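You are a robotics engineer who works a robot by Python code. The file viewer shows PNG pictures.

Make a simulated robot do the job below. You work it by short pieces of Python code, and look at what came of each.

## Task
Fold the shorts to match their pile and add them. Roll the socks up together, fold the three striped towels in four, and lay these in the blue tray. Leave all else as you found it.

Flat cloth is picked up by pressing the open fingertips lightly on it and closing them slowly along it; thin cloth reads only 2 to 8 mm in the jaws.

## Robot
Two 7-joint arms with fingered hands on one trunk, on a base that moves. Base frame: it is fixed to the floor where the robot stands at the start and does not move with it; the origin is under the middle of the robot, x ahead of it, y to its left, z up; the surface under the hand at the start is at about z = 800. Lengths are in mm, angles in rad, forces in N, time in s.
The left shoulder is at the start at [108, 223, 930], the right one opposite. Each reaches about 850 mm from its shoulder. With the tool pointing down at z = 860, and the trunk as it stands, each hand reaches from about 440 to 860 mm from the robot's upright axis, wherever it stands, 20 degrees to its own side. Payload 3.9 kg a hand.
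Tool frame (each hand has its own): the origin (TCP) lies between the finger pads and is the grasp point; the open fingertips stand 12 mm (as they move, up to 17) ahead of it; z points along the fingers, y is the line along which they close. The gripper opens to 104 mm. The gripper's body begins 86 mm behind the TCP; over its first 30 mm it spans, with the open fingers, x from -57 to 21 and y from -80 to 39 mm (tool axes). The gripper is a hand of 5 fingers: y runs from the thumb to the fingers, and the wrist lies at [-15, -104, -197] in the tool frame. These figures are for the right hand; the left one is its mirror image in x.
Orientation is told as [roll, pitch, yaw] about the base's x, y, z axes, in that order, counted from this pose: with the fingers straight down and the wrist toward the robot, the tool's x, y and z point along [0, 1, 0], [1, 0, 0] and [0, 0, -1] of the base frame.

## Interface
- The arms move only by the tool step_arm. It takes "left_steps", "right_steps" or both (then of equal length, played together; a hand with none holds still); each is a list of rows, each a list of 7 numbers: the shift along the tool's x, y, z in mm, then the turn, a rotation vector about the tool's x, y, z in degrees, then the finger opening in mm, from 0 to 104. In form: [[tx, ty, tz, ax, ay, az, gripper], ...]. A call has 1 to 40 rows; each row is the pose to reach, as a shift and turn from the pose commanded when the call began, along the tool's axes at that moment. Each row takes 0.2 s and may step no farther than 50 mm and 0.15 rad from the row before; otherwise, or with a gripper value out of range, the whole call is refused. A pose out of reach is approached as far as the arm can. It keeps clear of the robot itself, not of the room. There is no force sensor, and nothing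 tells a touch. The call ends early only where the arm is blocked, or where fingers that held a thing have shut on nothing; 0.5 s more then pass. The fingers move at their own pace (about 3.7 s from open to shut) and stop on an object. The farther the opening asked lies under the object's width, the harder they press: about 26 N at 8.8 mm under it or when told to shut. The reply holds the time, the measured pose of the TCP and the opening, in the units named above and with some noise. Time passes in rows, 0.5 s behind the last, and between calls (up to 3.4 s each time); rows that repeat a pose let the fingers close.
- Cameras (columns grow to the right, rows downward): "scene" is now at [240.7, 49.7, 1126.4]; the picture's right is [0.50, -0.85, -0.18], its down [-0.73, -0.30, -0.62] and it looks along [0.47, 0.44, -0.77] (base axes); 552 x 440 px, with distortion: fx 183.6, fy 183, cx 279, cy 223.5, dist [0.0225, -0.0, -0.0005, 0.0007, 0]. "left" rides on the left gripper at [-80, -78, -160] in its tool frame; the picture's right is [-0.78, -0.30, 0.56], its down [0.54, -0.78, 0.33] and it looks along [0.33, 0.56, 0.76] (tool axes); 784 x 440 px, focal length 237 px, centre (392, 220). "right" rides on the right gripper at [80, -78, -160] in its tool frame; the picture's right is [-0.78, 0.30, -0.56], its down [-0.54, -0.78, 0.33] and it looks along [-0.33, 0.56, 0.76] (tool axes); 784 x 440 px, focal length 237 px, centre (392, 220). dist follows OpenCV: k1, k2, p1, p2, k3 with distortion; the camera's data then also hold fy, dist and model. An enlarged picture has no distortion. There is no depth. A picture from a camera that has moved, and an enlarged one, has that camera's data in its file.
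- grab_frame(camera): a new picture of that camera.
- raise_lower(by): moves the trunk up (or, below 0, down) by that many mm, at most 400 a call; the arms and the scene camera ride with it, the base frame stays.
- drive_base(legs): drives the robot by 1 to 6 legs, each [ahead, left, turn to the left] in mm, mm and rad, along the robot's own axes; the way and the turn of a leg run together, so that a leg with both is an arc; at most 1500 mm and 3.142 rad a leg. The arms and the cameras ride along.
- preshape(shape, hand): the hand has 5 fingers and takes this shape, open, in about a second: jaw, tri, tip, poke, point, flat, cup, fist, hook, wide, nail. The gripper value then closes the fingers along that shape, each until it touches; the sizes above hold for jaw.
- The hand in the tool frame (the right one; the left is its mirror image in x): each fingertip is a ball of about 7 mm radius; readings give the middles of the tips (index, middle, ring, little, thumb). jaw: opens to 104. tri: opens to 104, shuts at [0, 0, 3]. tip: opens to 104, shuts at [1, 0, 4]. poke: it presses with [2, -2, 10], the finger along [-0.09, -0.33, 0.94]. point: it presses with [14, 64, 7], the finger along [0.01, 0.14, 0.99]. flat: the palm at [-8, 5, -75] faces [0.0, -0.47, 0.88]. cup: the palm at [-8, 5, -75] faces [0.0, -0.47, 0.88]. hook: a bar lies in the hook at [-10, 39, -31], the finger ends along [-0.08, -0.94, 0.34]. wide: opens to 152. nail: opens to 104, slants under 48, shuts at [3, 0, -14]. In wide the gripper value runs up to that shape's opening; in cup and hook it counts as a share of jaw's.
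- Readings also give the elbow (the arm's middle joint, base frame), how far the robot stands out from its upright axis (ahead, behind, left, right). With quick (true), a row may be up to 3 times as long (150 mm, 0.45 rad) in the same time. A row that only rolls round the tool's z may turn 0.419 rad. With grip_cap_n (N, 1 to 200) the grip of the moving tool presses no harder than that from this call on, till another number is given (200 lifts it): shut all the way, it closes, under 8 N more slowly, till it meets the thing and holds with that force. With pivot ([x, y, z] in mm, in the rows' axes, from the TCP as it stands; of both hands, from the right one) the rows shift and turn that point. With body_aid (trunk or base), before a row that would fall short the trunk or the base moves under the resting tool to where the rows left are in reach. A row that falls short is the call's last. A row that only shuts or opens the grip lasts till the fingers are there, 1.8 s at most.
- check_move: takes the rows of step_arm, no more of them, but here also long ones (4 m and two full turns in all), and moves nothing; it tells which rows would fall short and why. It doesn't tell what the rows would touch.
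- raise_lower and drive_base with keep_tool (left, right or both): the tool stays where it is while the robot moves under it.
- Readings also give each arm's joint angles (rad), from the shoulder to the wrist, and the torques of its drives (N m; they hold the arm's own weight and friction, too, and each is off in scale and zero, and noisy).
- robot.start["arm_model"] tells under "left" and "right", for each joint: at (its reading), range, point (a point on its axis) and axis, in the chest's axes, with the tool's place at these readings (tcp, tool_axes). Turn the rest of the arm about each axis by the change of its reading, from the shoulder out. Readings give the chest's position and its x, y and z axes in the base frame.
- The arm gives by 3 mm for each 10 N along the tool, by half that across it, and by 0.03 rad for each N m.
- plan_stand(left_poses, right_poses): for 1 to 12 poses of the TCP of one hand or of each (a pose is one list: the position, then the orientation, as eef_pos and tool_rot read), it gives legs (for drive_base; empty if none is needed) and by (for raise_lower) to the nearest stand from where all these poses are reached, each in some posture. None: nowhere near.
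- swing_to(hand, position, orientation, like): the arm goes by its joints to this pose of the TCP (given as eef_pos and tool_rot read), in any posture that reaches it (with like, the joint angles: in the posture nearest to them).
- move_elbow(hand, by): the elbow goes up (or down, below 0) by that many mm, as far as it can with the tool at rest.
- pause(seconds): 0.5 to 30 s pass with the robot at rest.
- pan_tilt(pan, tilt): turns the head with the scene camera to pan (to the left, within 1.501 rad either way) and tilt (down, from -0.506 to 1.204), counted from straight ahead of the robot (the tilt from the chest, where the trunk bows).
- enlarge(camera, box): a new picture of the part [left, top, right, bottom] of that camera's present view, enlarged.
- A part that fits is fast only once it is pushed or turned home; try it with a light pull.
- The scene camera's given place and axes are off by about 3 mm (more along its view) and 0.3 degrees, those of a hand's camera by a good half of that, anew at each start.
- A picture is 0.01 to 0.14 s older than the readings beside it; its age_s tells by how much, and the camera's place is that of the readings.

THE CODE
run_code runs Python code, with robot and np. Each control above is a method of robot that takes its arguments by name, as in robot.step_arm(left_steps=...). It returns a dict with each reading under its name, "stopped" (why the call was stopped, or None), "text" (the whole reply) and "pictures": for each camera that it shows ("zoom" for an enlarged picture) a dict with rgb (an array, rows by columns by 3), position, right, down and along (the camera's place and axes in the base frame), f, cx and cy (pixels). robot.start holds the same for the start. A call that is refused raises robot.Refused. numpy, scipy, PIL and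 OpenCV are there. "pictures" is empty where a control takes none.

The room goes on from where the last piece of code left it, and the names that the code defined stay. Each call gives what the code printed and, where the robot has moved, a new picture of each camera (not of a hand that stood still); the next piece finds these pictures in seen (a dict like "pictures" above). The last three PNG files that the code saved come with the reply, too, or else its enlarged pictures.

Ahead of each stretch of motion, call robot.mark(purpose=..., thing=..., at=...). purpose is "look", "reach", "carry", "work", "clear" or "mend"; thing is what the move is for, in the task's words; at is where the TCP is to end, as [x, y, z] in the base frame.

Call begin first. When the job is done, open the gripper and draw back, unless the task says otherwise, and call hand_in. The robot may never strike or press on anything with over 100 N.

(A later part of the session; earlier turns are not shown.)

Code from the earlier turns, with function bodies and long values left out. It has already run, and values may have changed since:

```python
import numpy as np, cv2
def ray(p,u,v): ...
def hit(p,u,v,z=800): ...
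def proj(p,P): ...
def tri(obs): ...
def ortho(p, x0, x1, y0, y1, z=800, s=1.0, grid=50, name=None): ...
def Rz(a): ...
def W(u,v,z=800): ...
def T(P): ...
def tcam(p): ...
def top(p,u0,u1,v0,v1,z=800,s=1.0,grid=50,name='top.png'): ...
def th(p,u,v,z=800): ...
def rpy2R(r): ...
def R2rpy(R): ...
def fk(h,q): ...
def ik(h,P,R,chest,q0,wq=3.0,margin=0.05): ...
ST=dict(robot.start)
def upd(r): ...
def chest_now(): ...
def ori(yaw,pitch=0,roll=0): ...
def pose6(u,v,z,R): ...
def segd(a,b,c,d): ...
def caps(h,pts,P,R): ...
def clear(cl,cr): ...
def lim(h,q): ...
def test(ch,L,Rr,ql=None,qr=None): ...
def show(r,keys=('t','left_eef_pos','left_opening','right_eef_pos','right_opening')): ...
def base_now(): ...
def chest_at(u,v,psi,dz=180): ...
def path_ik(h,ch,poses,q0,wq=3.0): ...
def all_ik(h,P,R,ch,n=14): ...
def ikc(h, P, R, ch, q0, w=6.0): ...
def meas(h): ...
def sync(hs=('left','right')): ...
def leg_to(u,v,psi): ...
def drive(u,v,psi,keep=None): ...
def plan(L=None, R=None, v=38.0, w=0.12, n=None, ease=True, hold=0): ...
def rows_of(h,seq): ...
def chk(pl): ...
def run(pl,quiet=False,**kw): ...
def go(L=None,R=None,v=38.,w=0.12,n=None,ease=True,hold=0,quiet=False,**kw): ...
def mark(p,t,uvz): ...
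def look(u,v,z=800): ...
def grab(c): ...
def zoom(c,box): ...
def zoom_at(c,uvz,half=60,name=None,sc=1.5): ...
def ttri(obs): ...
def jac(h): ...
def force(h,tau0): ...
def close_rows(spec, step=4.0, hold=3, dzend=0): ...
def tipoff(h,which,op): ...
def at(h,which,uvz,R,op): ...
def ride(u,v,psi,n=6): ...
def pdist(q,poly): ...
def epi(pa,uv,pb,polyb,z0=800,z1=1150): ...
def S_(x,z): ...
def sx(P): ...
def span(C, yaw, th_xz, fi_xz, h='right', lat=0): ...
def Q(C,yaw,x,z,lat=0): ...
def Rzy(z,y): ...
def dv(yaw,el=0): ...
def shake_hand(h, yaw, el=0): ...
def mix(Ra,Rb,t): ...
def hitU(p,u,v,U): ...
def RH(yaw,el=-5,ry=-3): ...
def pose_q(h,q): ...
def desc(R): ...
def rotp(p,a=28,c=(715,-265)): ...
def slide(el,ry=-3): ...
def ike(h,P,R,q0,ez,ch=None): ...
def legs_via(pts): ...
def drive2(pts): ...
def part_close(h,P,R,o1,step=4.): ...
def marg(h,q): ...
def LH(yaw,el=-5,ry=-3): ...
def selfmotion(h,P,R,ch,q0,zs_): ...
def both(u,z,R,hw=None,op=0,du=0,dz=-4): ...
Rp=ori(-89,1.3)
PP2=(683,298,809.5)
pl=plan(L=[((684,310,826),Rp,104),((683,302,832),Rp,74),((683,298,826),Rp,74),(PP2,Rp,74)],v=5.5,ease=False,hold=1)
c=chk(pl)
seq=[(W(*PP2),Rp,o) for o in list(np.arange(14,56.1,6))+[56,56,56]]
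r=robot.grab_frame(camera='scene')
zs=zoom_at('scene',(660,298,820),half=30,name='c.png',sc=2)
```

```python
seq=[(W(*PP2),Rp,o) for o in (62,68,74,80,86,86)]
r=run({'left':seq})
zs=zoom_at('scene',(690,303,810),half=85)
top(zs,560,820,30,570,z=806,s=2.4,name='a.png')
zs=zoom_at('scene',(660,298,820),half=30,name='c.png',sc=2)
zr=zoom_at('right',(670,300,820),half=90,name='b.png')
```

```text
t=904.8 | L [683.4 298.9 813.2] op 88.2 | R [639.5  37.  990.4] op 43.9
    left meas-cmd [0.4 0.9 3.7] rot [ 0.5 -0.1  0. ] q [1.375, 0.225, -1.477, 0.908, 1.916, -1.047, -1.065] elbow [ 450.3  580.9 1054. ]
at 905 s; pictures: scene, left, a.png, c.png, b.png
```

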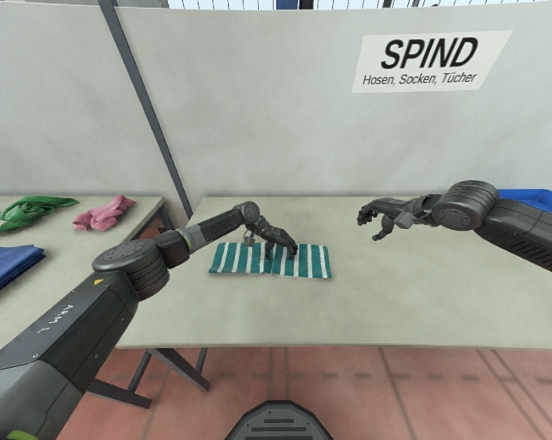

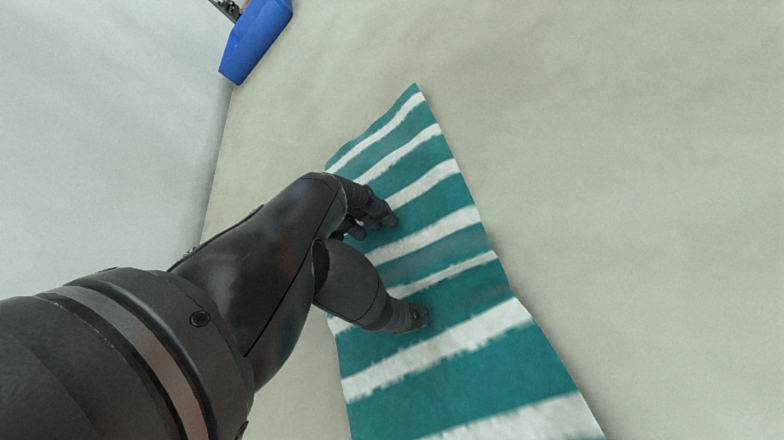

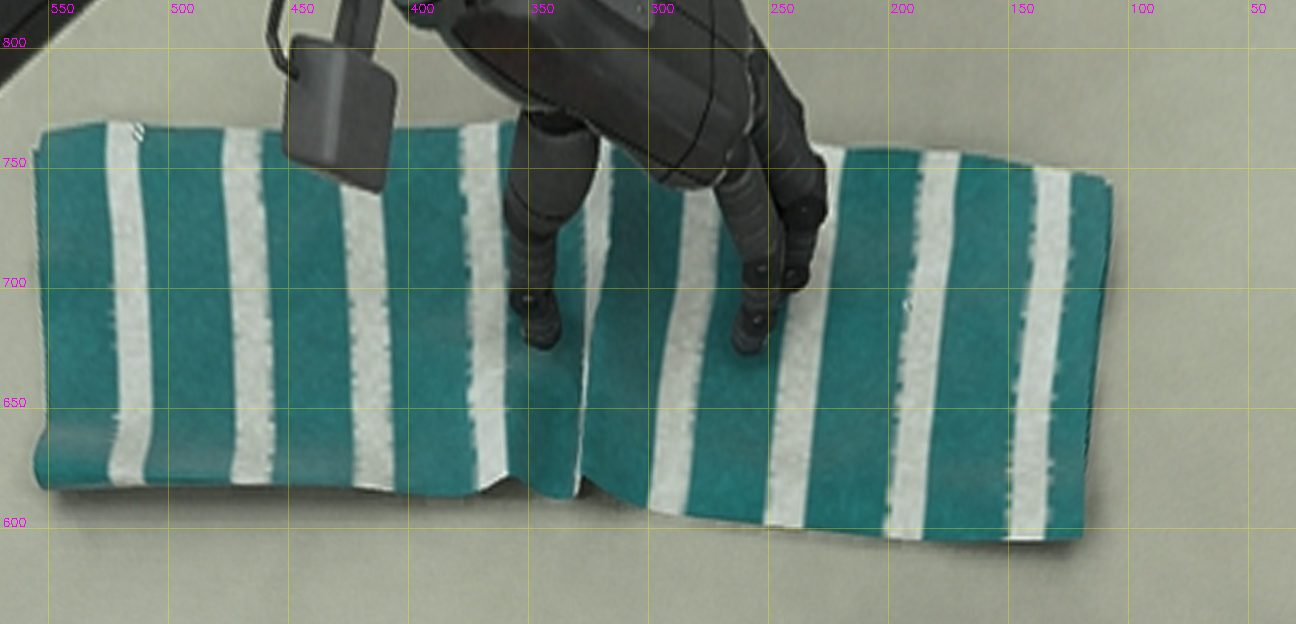

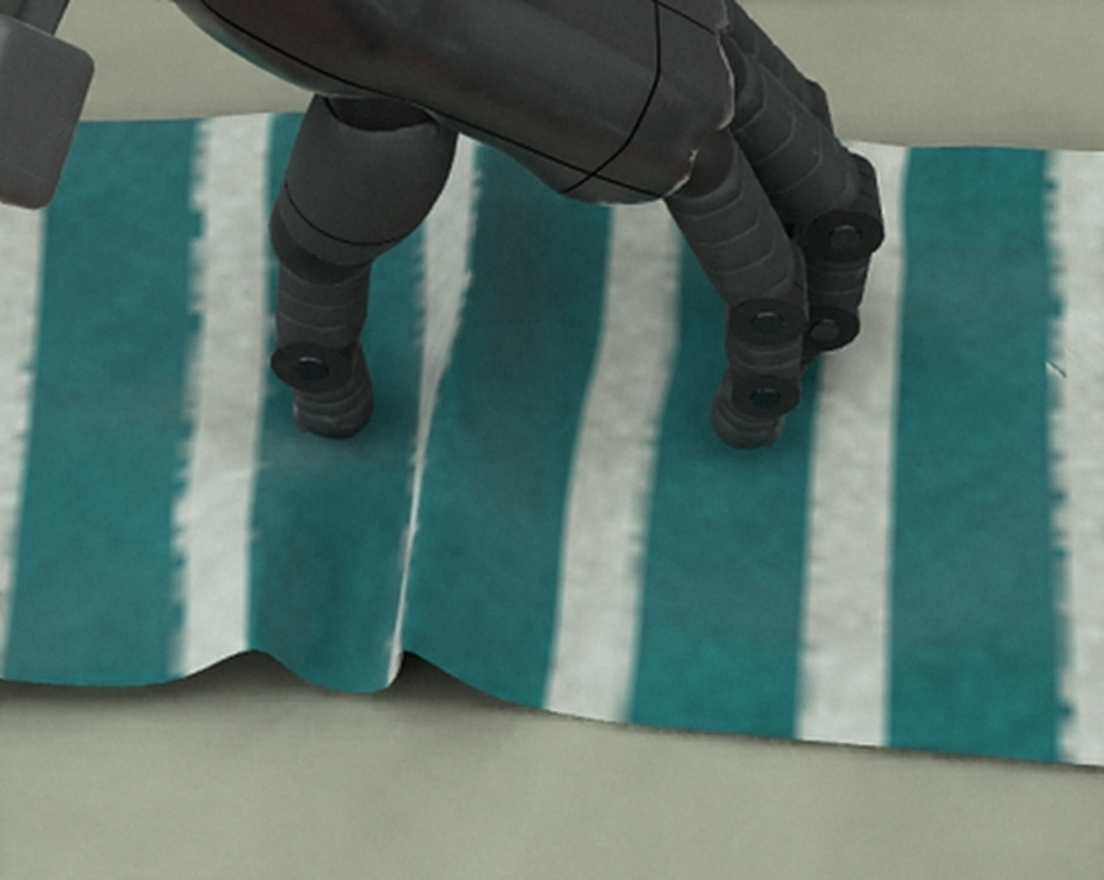

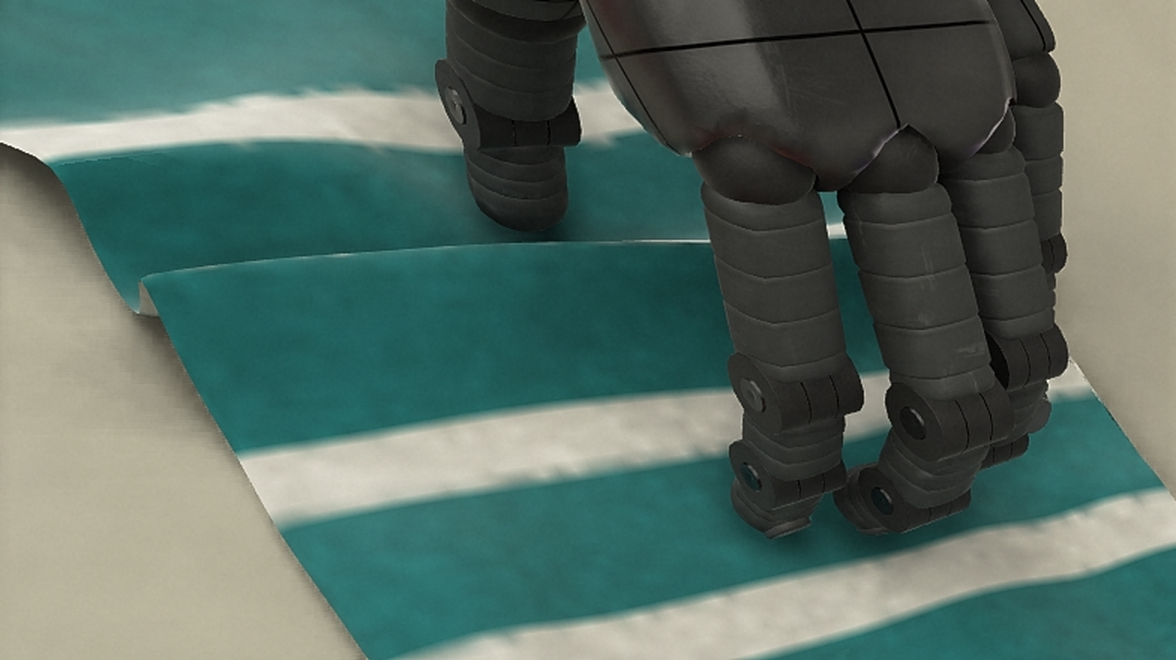

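```python
Rs_=ori(-92,1.3); PS=(637,332,809.2)
mark('mend','teal striped towel',PS)
pl=plan(L=[((683,299,828),Rp,86),((660,316,842),Rp,70),((638,331,834),Rs_,66),(PS,Rs_,66)],v=11,hold=1)
c=chk(pl)
if 'short' not in c['text']:
    run(pl)
    seq=[(W(637,332+(o-66)*0.4,809.2),Rs_,o) for o in list(np.arange(70.75,104.1,4.75))+[104,104]]
    run({'left':seq})
    zs=zoom_at('scene',(690,330,810),half=85)
    top(zs,560,820,70,610,z=806,s=2.4,name='a.png')
    zs=zoom_at('scene',(660,340,820),half=35,name='c.png',sc=2)
    zr=zoom_at('right',(660,340,820),half=90,name='b.png')
```

```text
CHECK: every row is in reach
left fingertips at the last pose, as now bent (base frame): [[467.0, 513.0, 805.0], [486.0, 512.0, 806.0], [501.0, 521.0, 809.0], [515.0, 526.0, 824.0], [444.0, 592.0, 804.0]]
t=908.4 | L [637.1 331.5 812.8] op 64.9 | R [639.7  36.5 989.8] op 43.9
    left meas-cmd [ 0.1 -0.5  3.6] rot [ 0.4  0.  -0.1] q [1.358, 0.417, -1.501, 1.218, 1.892, -1.014, -0.997] elbow [ 432.4  641.6 1053. ]
t=911.0 | L [637.1 347.1 810.8] op 104.0 | R [639.7  36.4 990.1] op 43.9
    left meas-cmd [ 0.1 -0.1  1.6] rot [ 0.1  0.  -0.1] q [1.346, 0.452, -1.487, 1.23, 1.899, -1.025, -1.025] elbow [ 428.1  652.  1051. ]
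at 916 s; pictures: scene, left, a.png, c.png, b.png
```

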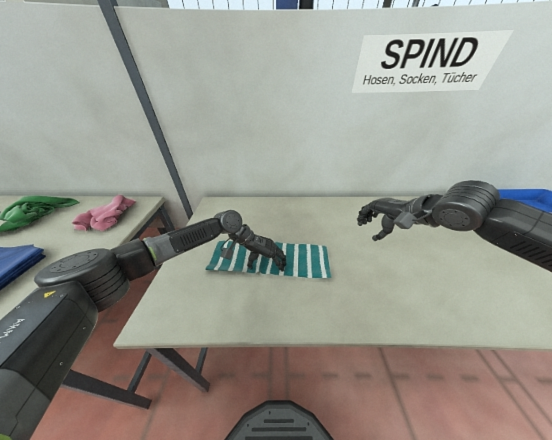

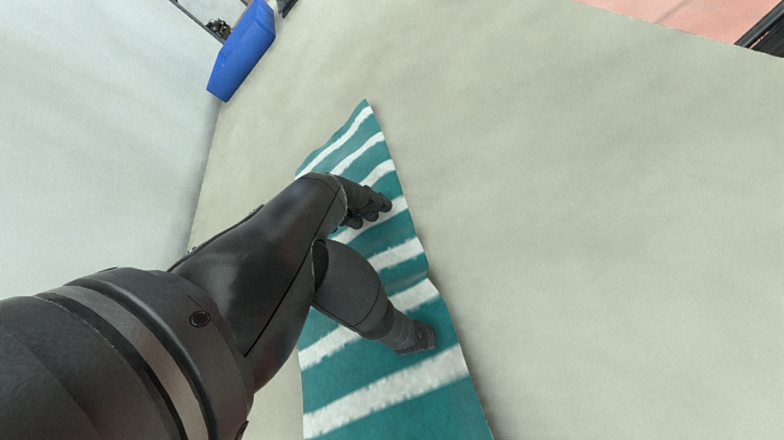

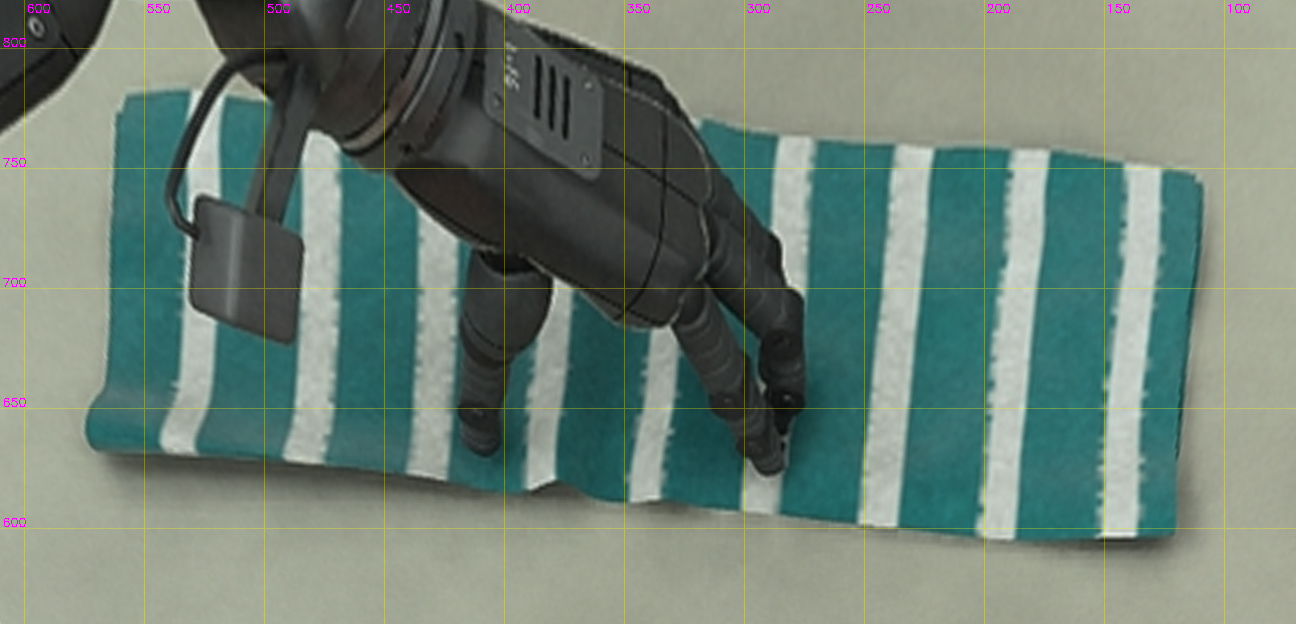

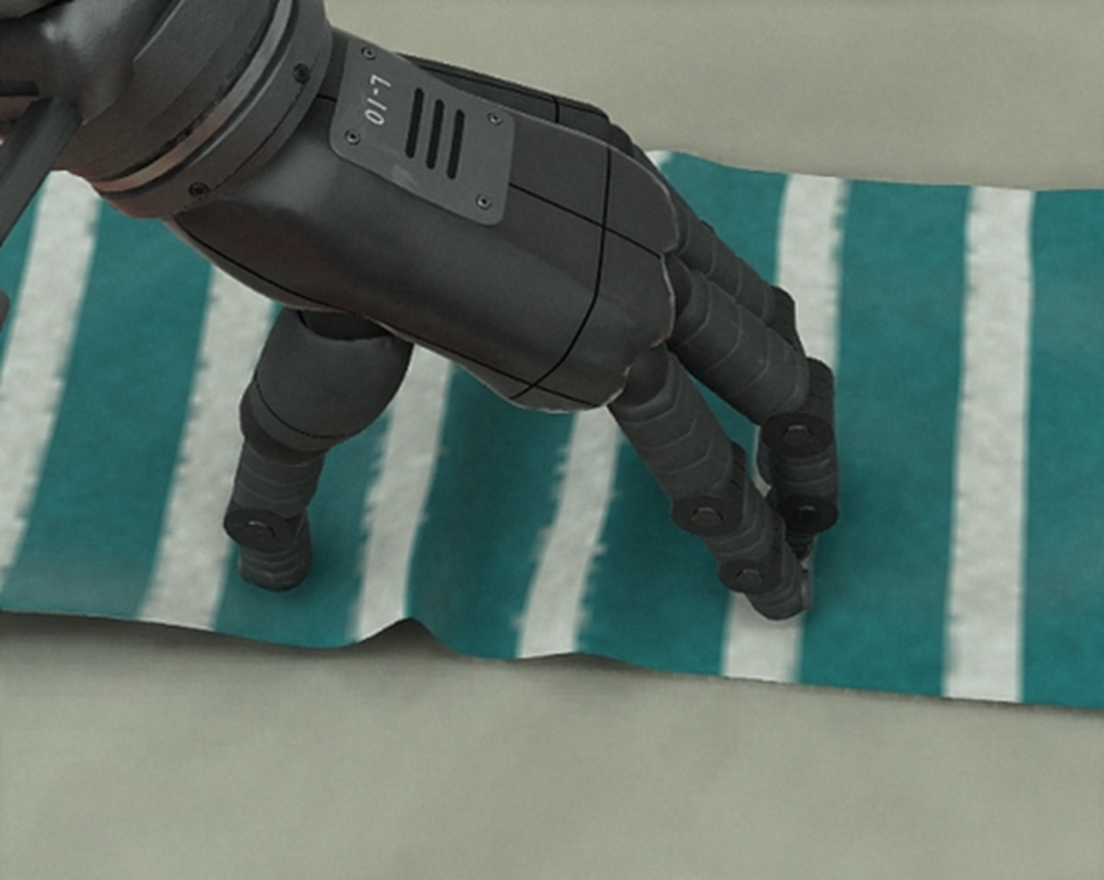

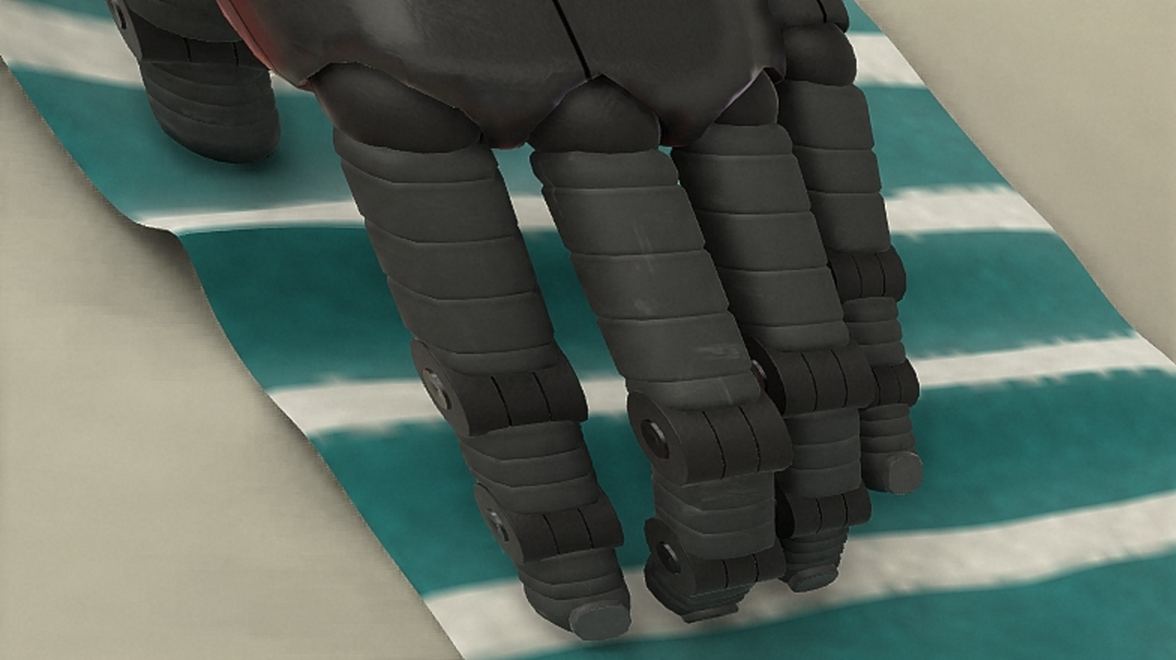

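```python
Rp=ori(-94,1.3); PP3=(686,343.5,809.3)
mark('reach','teal striped towel',PP3)
pl=plan(L=[((638,347,828),Rs_,104),((660,345,842),Rp,78),((684,343.5,836),Rp,65),((686,343.5,824),Rp,65),(PP3,Rp,65)],v=9,hold=1)
c=chk(pl)
if 'short' not in c['text']:
    run(pl)
    print(ST['left_fingertips'])
    zs=zoom_at('scene',(690,340,810),half=85)
    top(zs,560,820,70,610,z=806,s=2.4,name='a.png')
    zs=zoom_at('scene',(670,343,820),half=30,name='c.png',sc=2)
    zr=zoom_at('right',(670,343,820),half=80,name='b.png')
```

```text
CHECK: every row is in reach
left fingertips at the last pose, as now bent (base frame): [[513.0, 525.0, 808.0], [529.0, 531.0, 807.0], [545.0, 536.0, 811.0], [558.0, 543.0, 830.0], [481.0, 636.0, 807.0]]
t=920.2 | L [686.  342.8 813.1] op 65.1 | R [639.5  36.5 989.9] op 43.9
    left meas-cmd [-0.  -0.7  3.8] rot [0.5 0.2 0.2] q [1.365, 0.279, -1.436, 0.866, 1.957, -1.159, -1.229] elbow [ 446.9  598.6 1053. ]
[[-5.6, 39.8, 4.0], [10.9, 38.7, 4.0], [28.1, 40.2, -0.5], [42.2, 39.6, -11.3], [-0.3, -41.5, 3.1]]
at 920 s; pictures: scene, left, a.png, c.png, b.png
```

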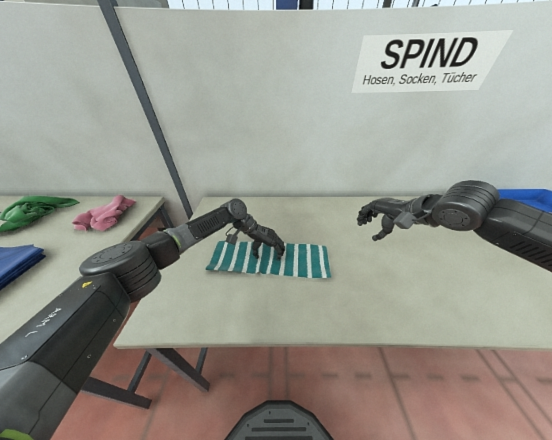

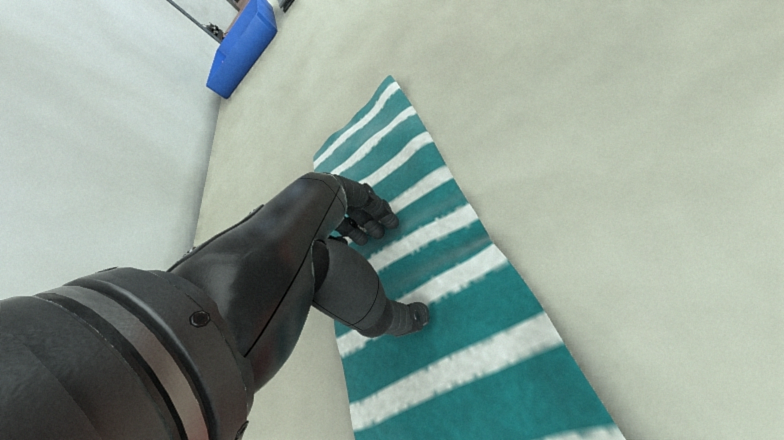

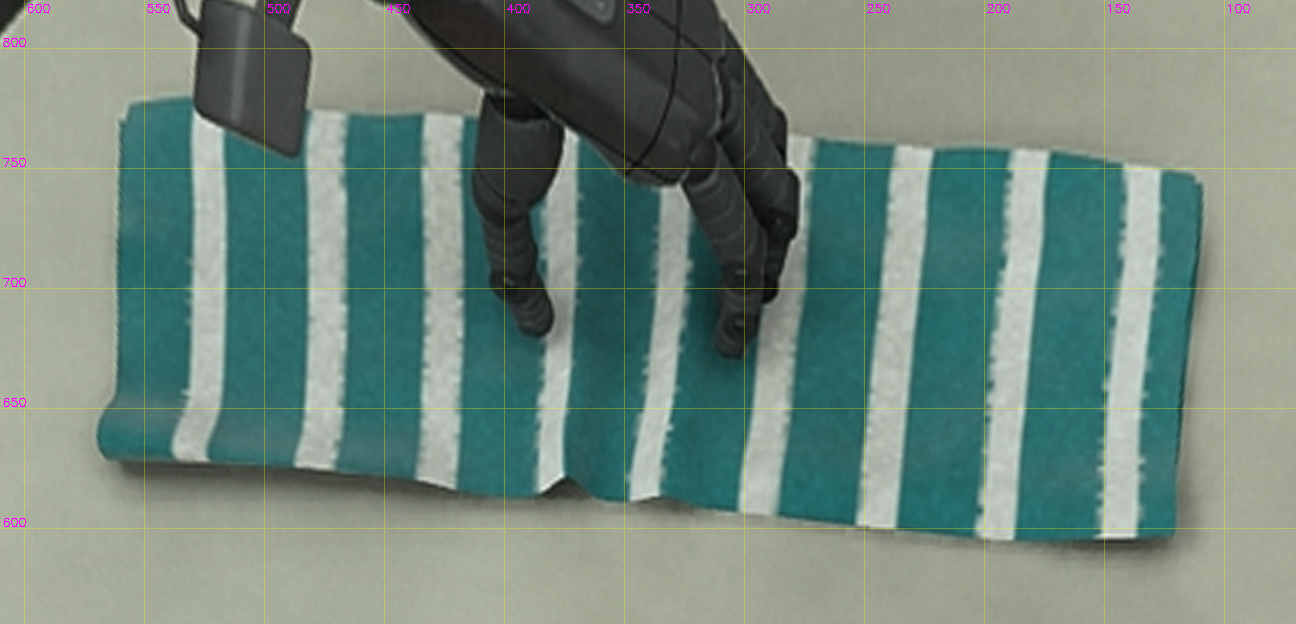

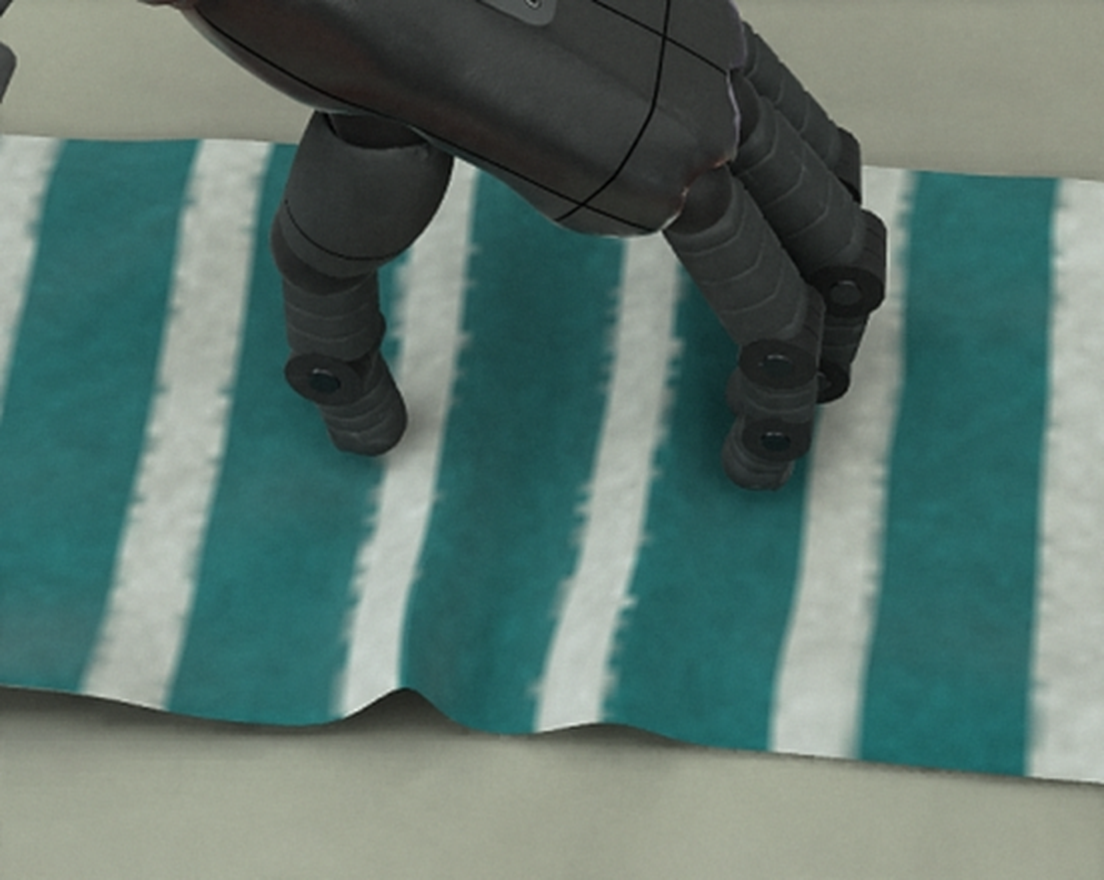

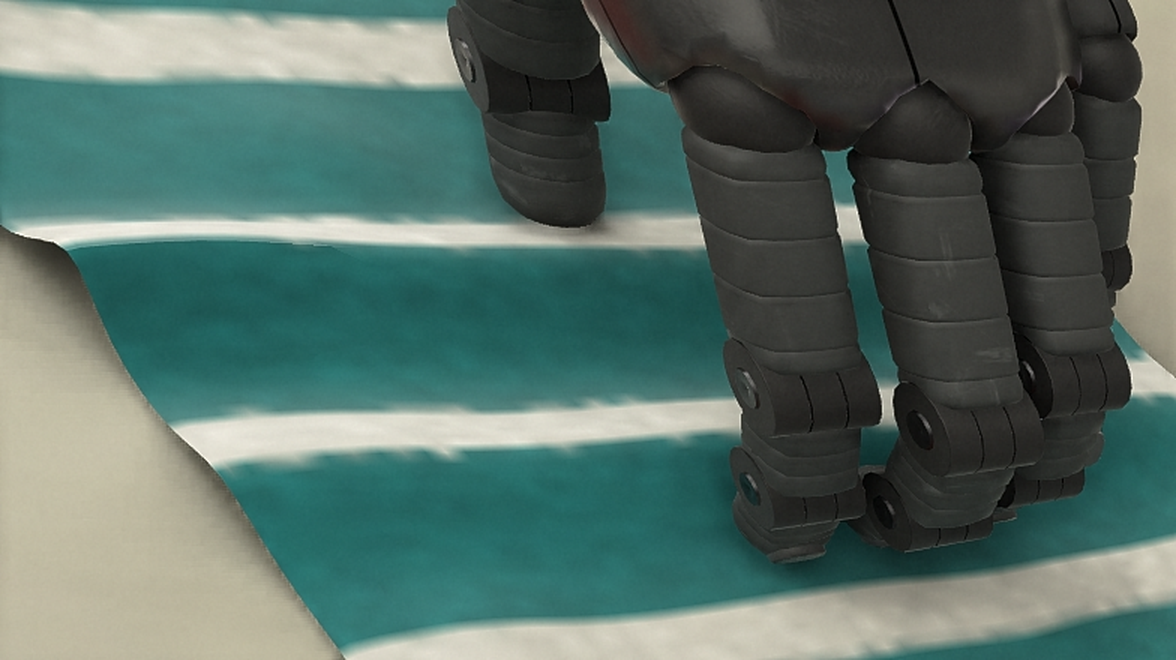

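```python
mark('work','teal striped towel',PP3)
r=run({'left':[(W(*PP3),Rp,o) for o in (61,57,53,49,45,41,37,33,29)]})
def views():
    zs=zoom_at('scene',(690,340,810),half=85)
    top(zs,560,820,70,610,z=806,s=2.4,name='a.png')
    zs=zoom_at('scene',(670,343,820),half=30,name='c.png',sc=2)
    zr=zoom_at('right',(670,343,820),half=80,name='b.png')
views()
```

```text
t=925.0 | L [686.2 342.3 812.6] op 21.2 | R [639.6  36.4 990.2] op 43.9
    left meas-cmd [ 0.2 -1.2  3.3] rot [-0.2 -0.1  0.2] q [1.36, 0.283, -1.431, 0.867, 1.962, -1.155, -1.237] elbow [ 446.4  599.9 1051. ]
at 925 s; pictures: scene, left, a.png, c.png, b.png
```

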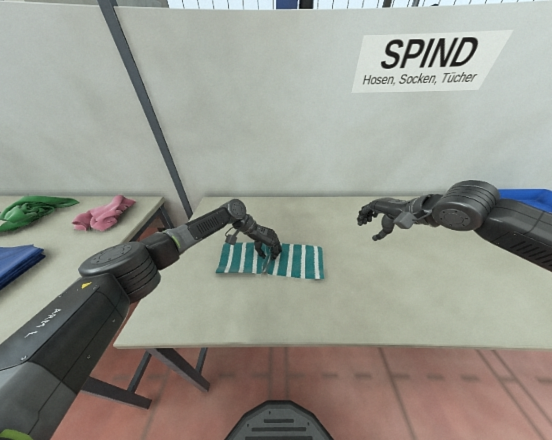

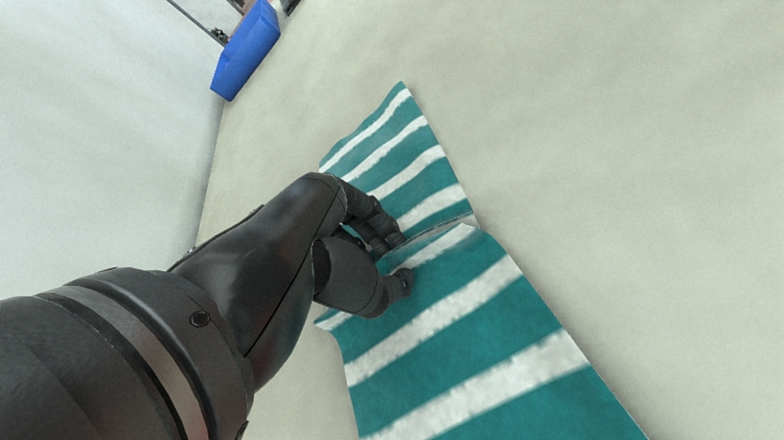

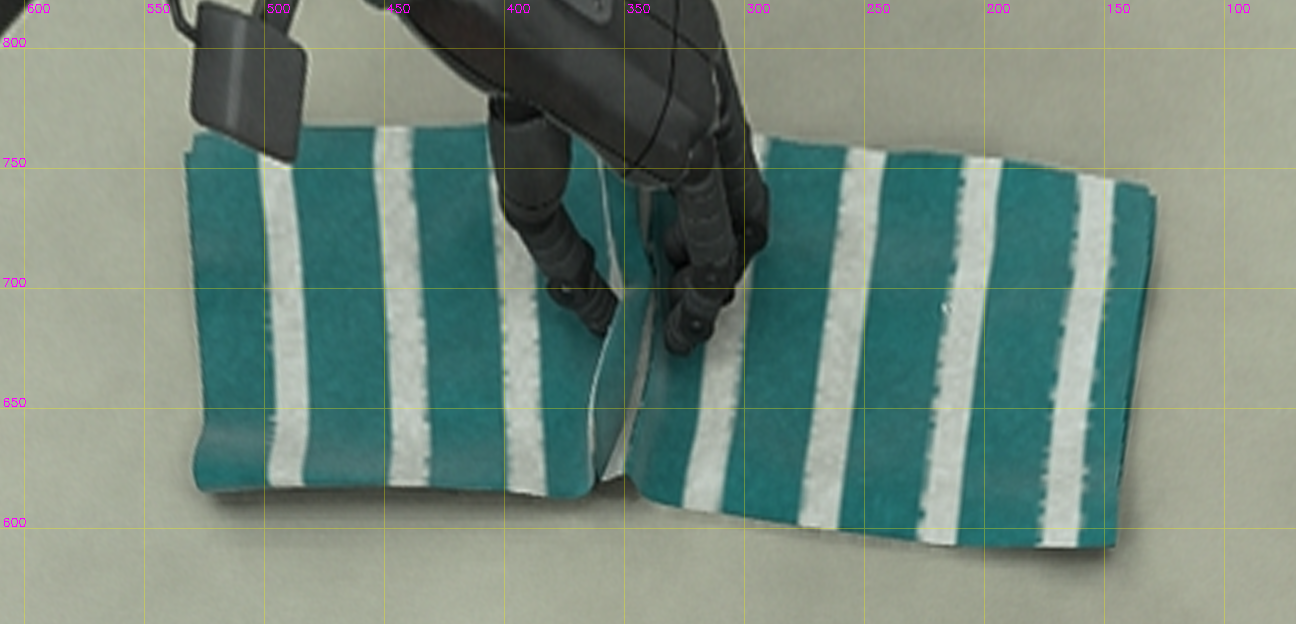

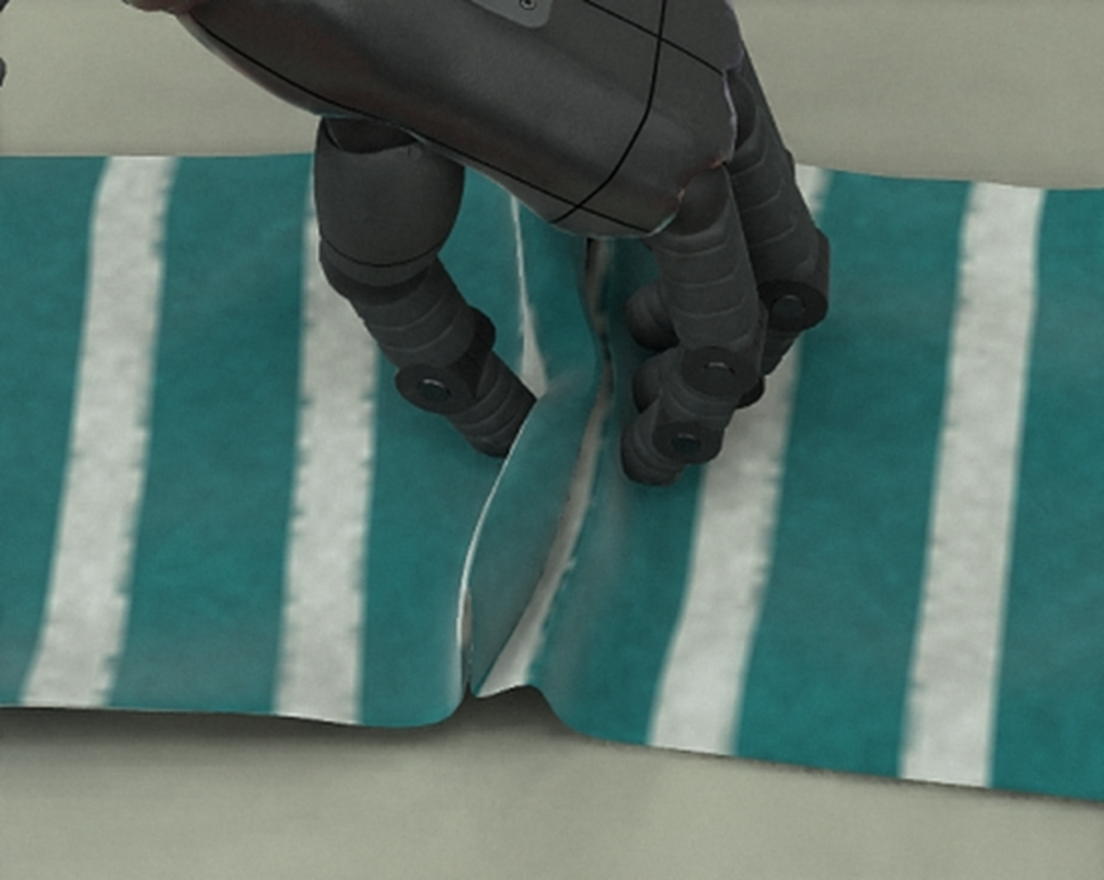

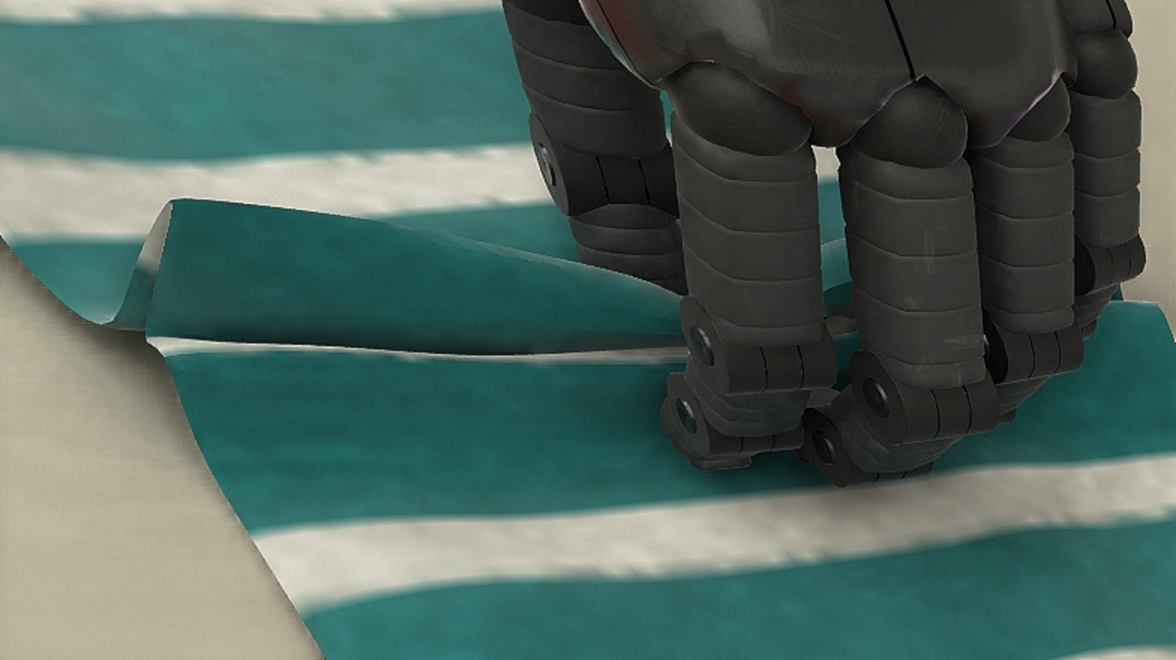

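```python
r=run({'left':[(W(*PP3),Rp,o) for o in (24,19,14,9,4,0,0,0)]})
print(ST['left_fingertips'])
views()
```

```text
t=927.4 | L [686.2 342.9 812.4] op 11.3 | R [639.7  36.4 990.1] op 43.9
    left meas-cmd [ 0.2 -0.6  3.1] rot [-0.2 -0.1  0.2] q [1.36, 0.283, -1.431, 0.867, 1.962, -1.155, -1.239] elbow [ 445.4  600.3 1051. ]
[[-4.5, 13.7, 3.1], [10.9, 13.0, 3.0], [28.3, 10.4, 0.0], [43.2, 11.1, -12.3], [-0.9, -2.8, -0.3]]
at 927 s; pictures: scene, left, a.png, c.png, b.png
```

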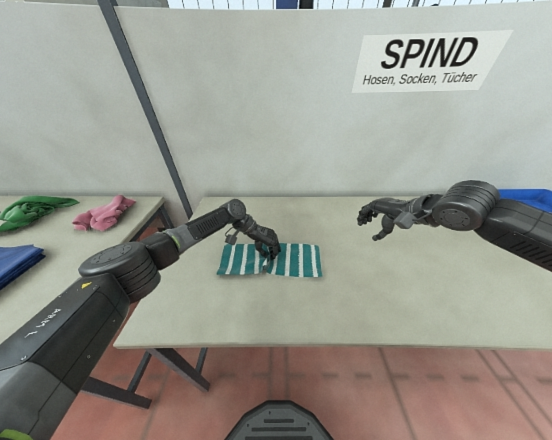

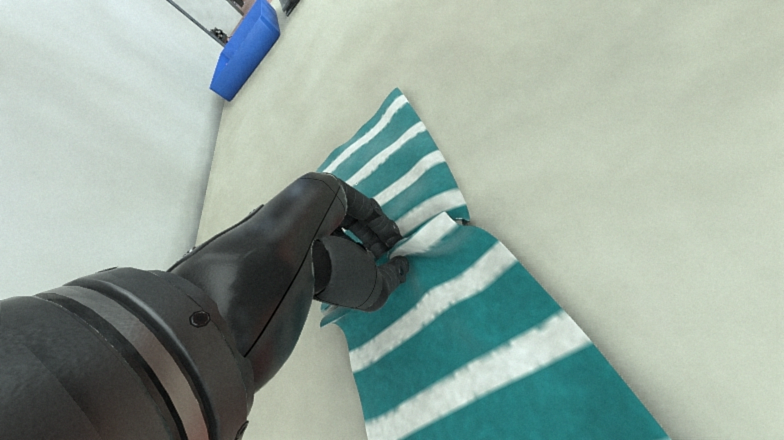

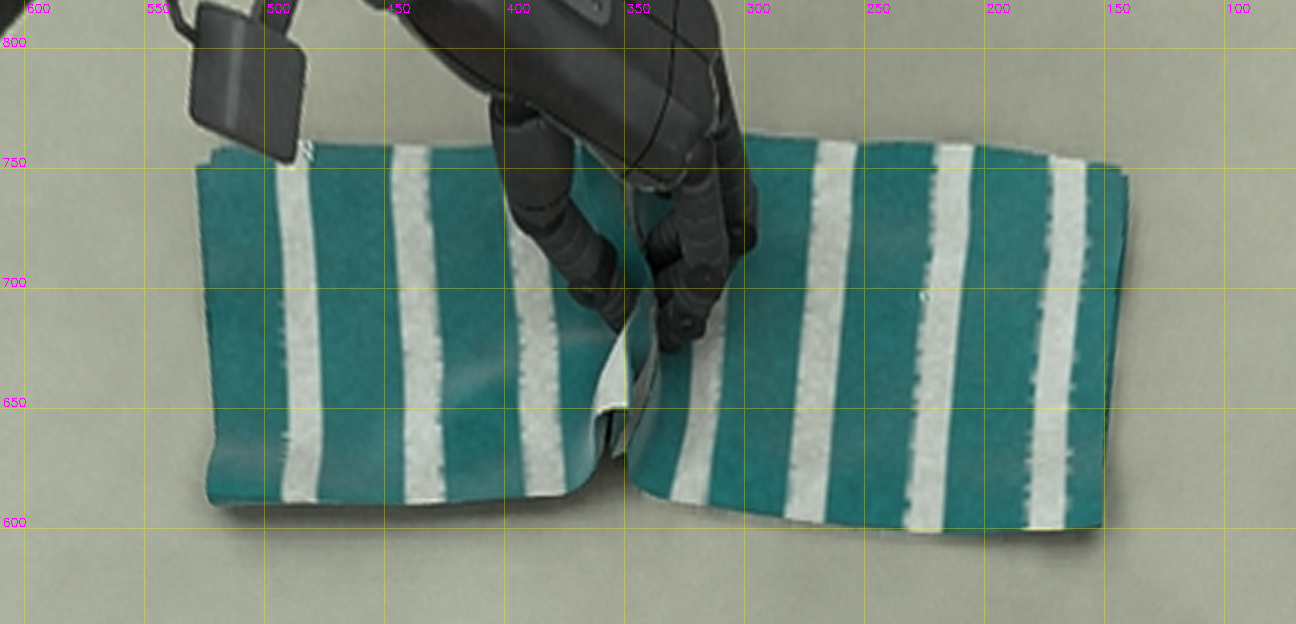

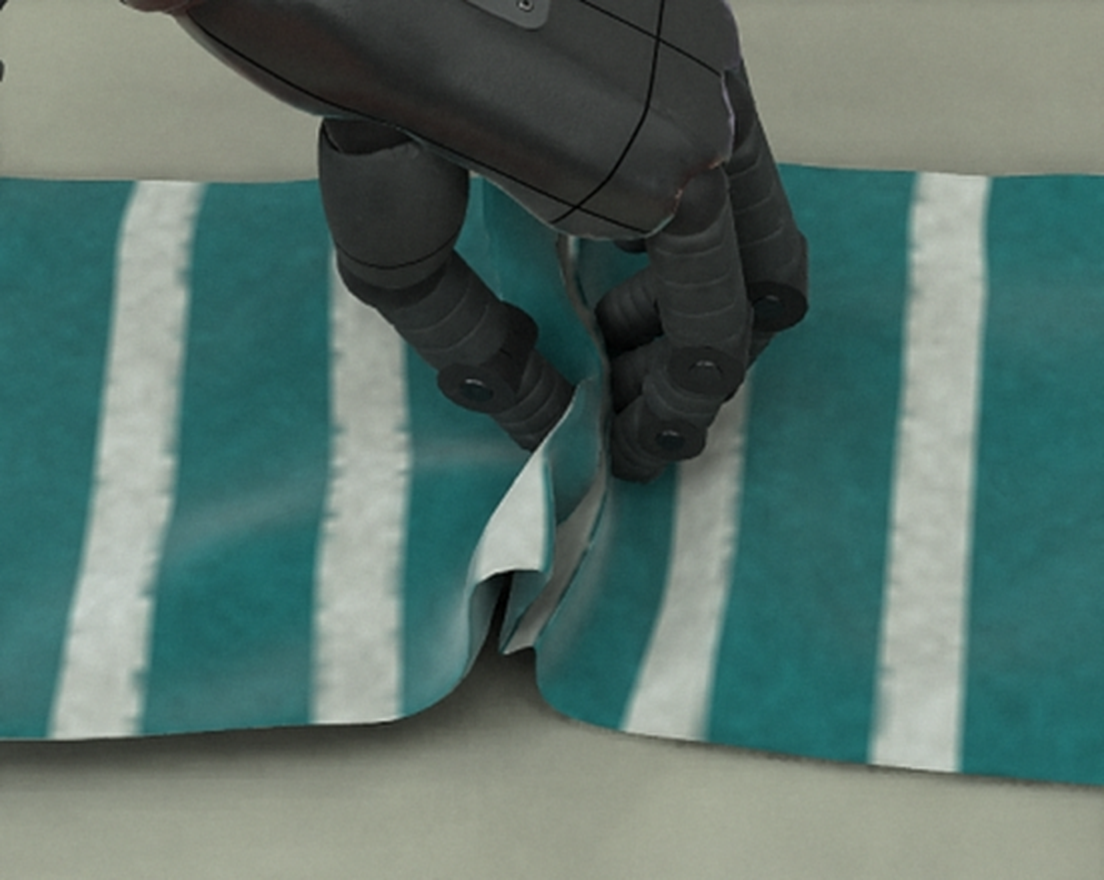

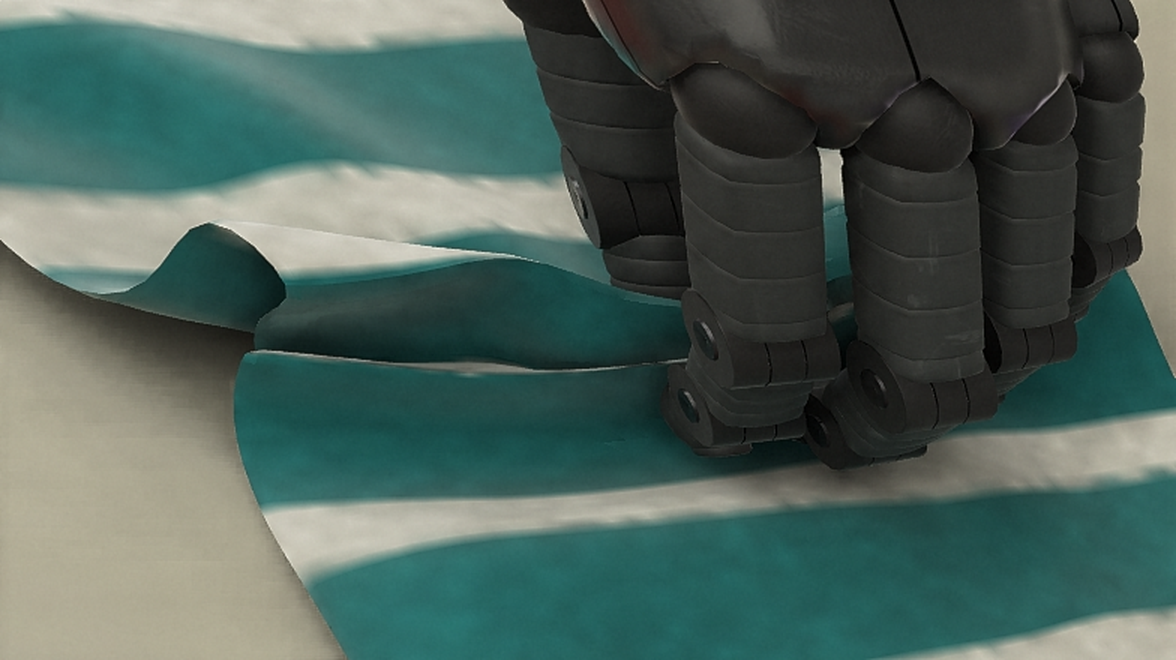

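```python
mark('carry','teal striped towel',(686,338,880))
pl=plan(L=[((686,342,835),Rp,0),((686,338,882),Rp,0)],v=8)
run(pl)
print(ST['left_fingertips'])
zs=zoom_at('scene',(686,338,830),half=60,name='c.png',sc=2)
zr=zoom_at('right',(680,338,845),half=130,name='b.png')
```

```text
t=930.3 | L [686.2 338.4 882.5] op 9.2 | R [639.9  36.6 990. ] op 43.9
    left meas-cmd [0.2 0.4 0.5] rot [-0.1  0.1  0.2] q [1.478, 0.314, -1.431, 0.96, 1.986, -1.218, -1.119] elbow [ 451.6  609.6 1088. ]
[[-5.0, 13.7, 3.8], [12.0, 13.3, 3.4], [27.8, 7.9, -0.3], [43.1, 9.7, -12.4], [-0.9, -2.8, -0.3]]
at 930 s; pictures: scene, left, c.png, b.png
```

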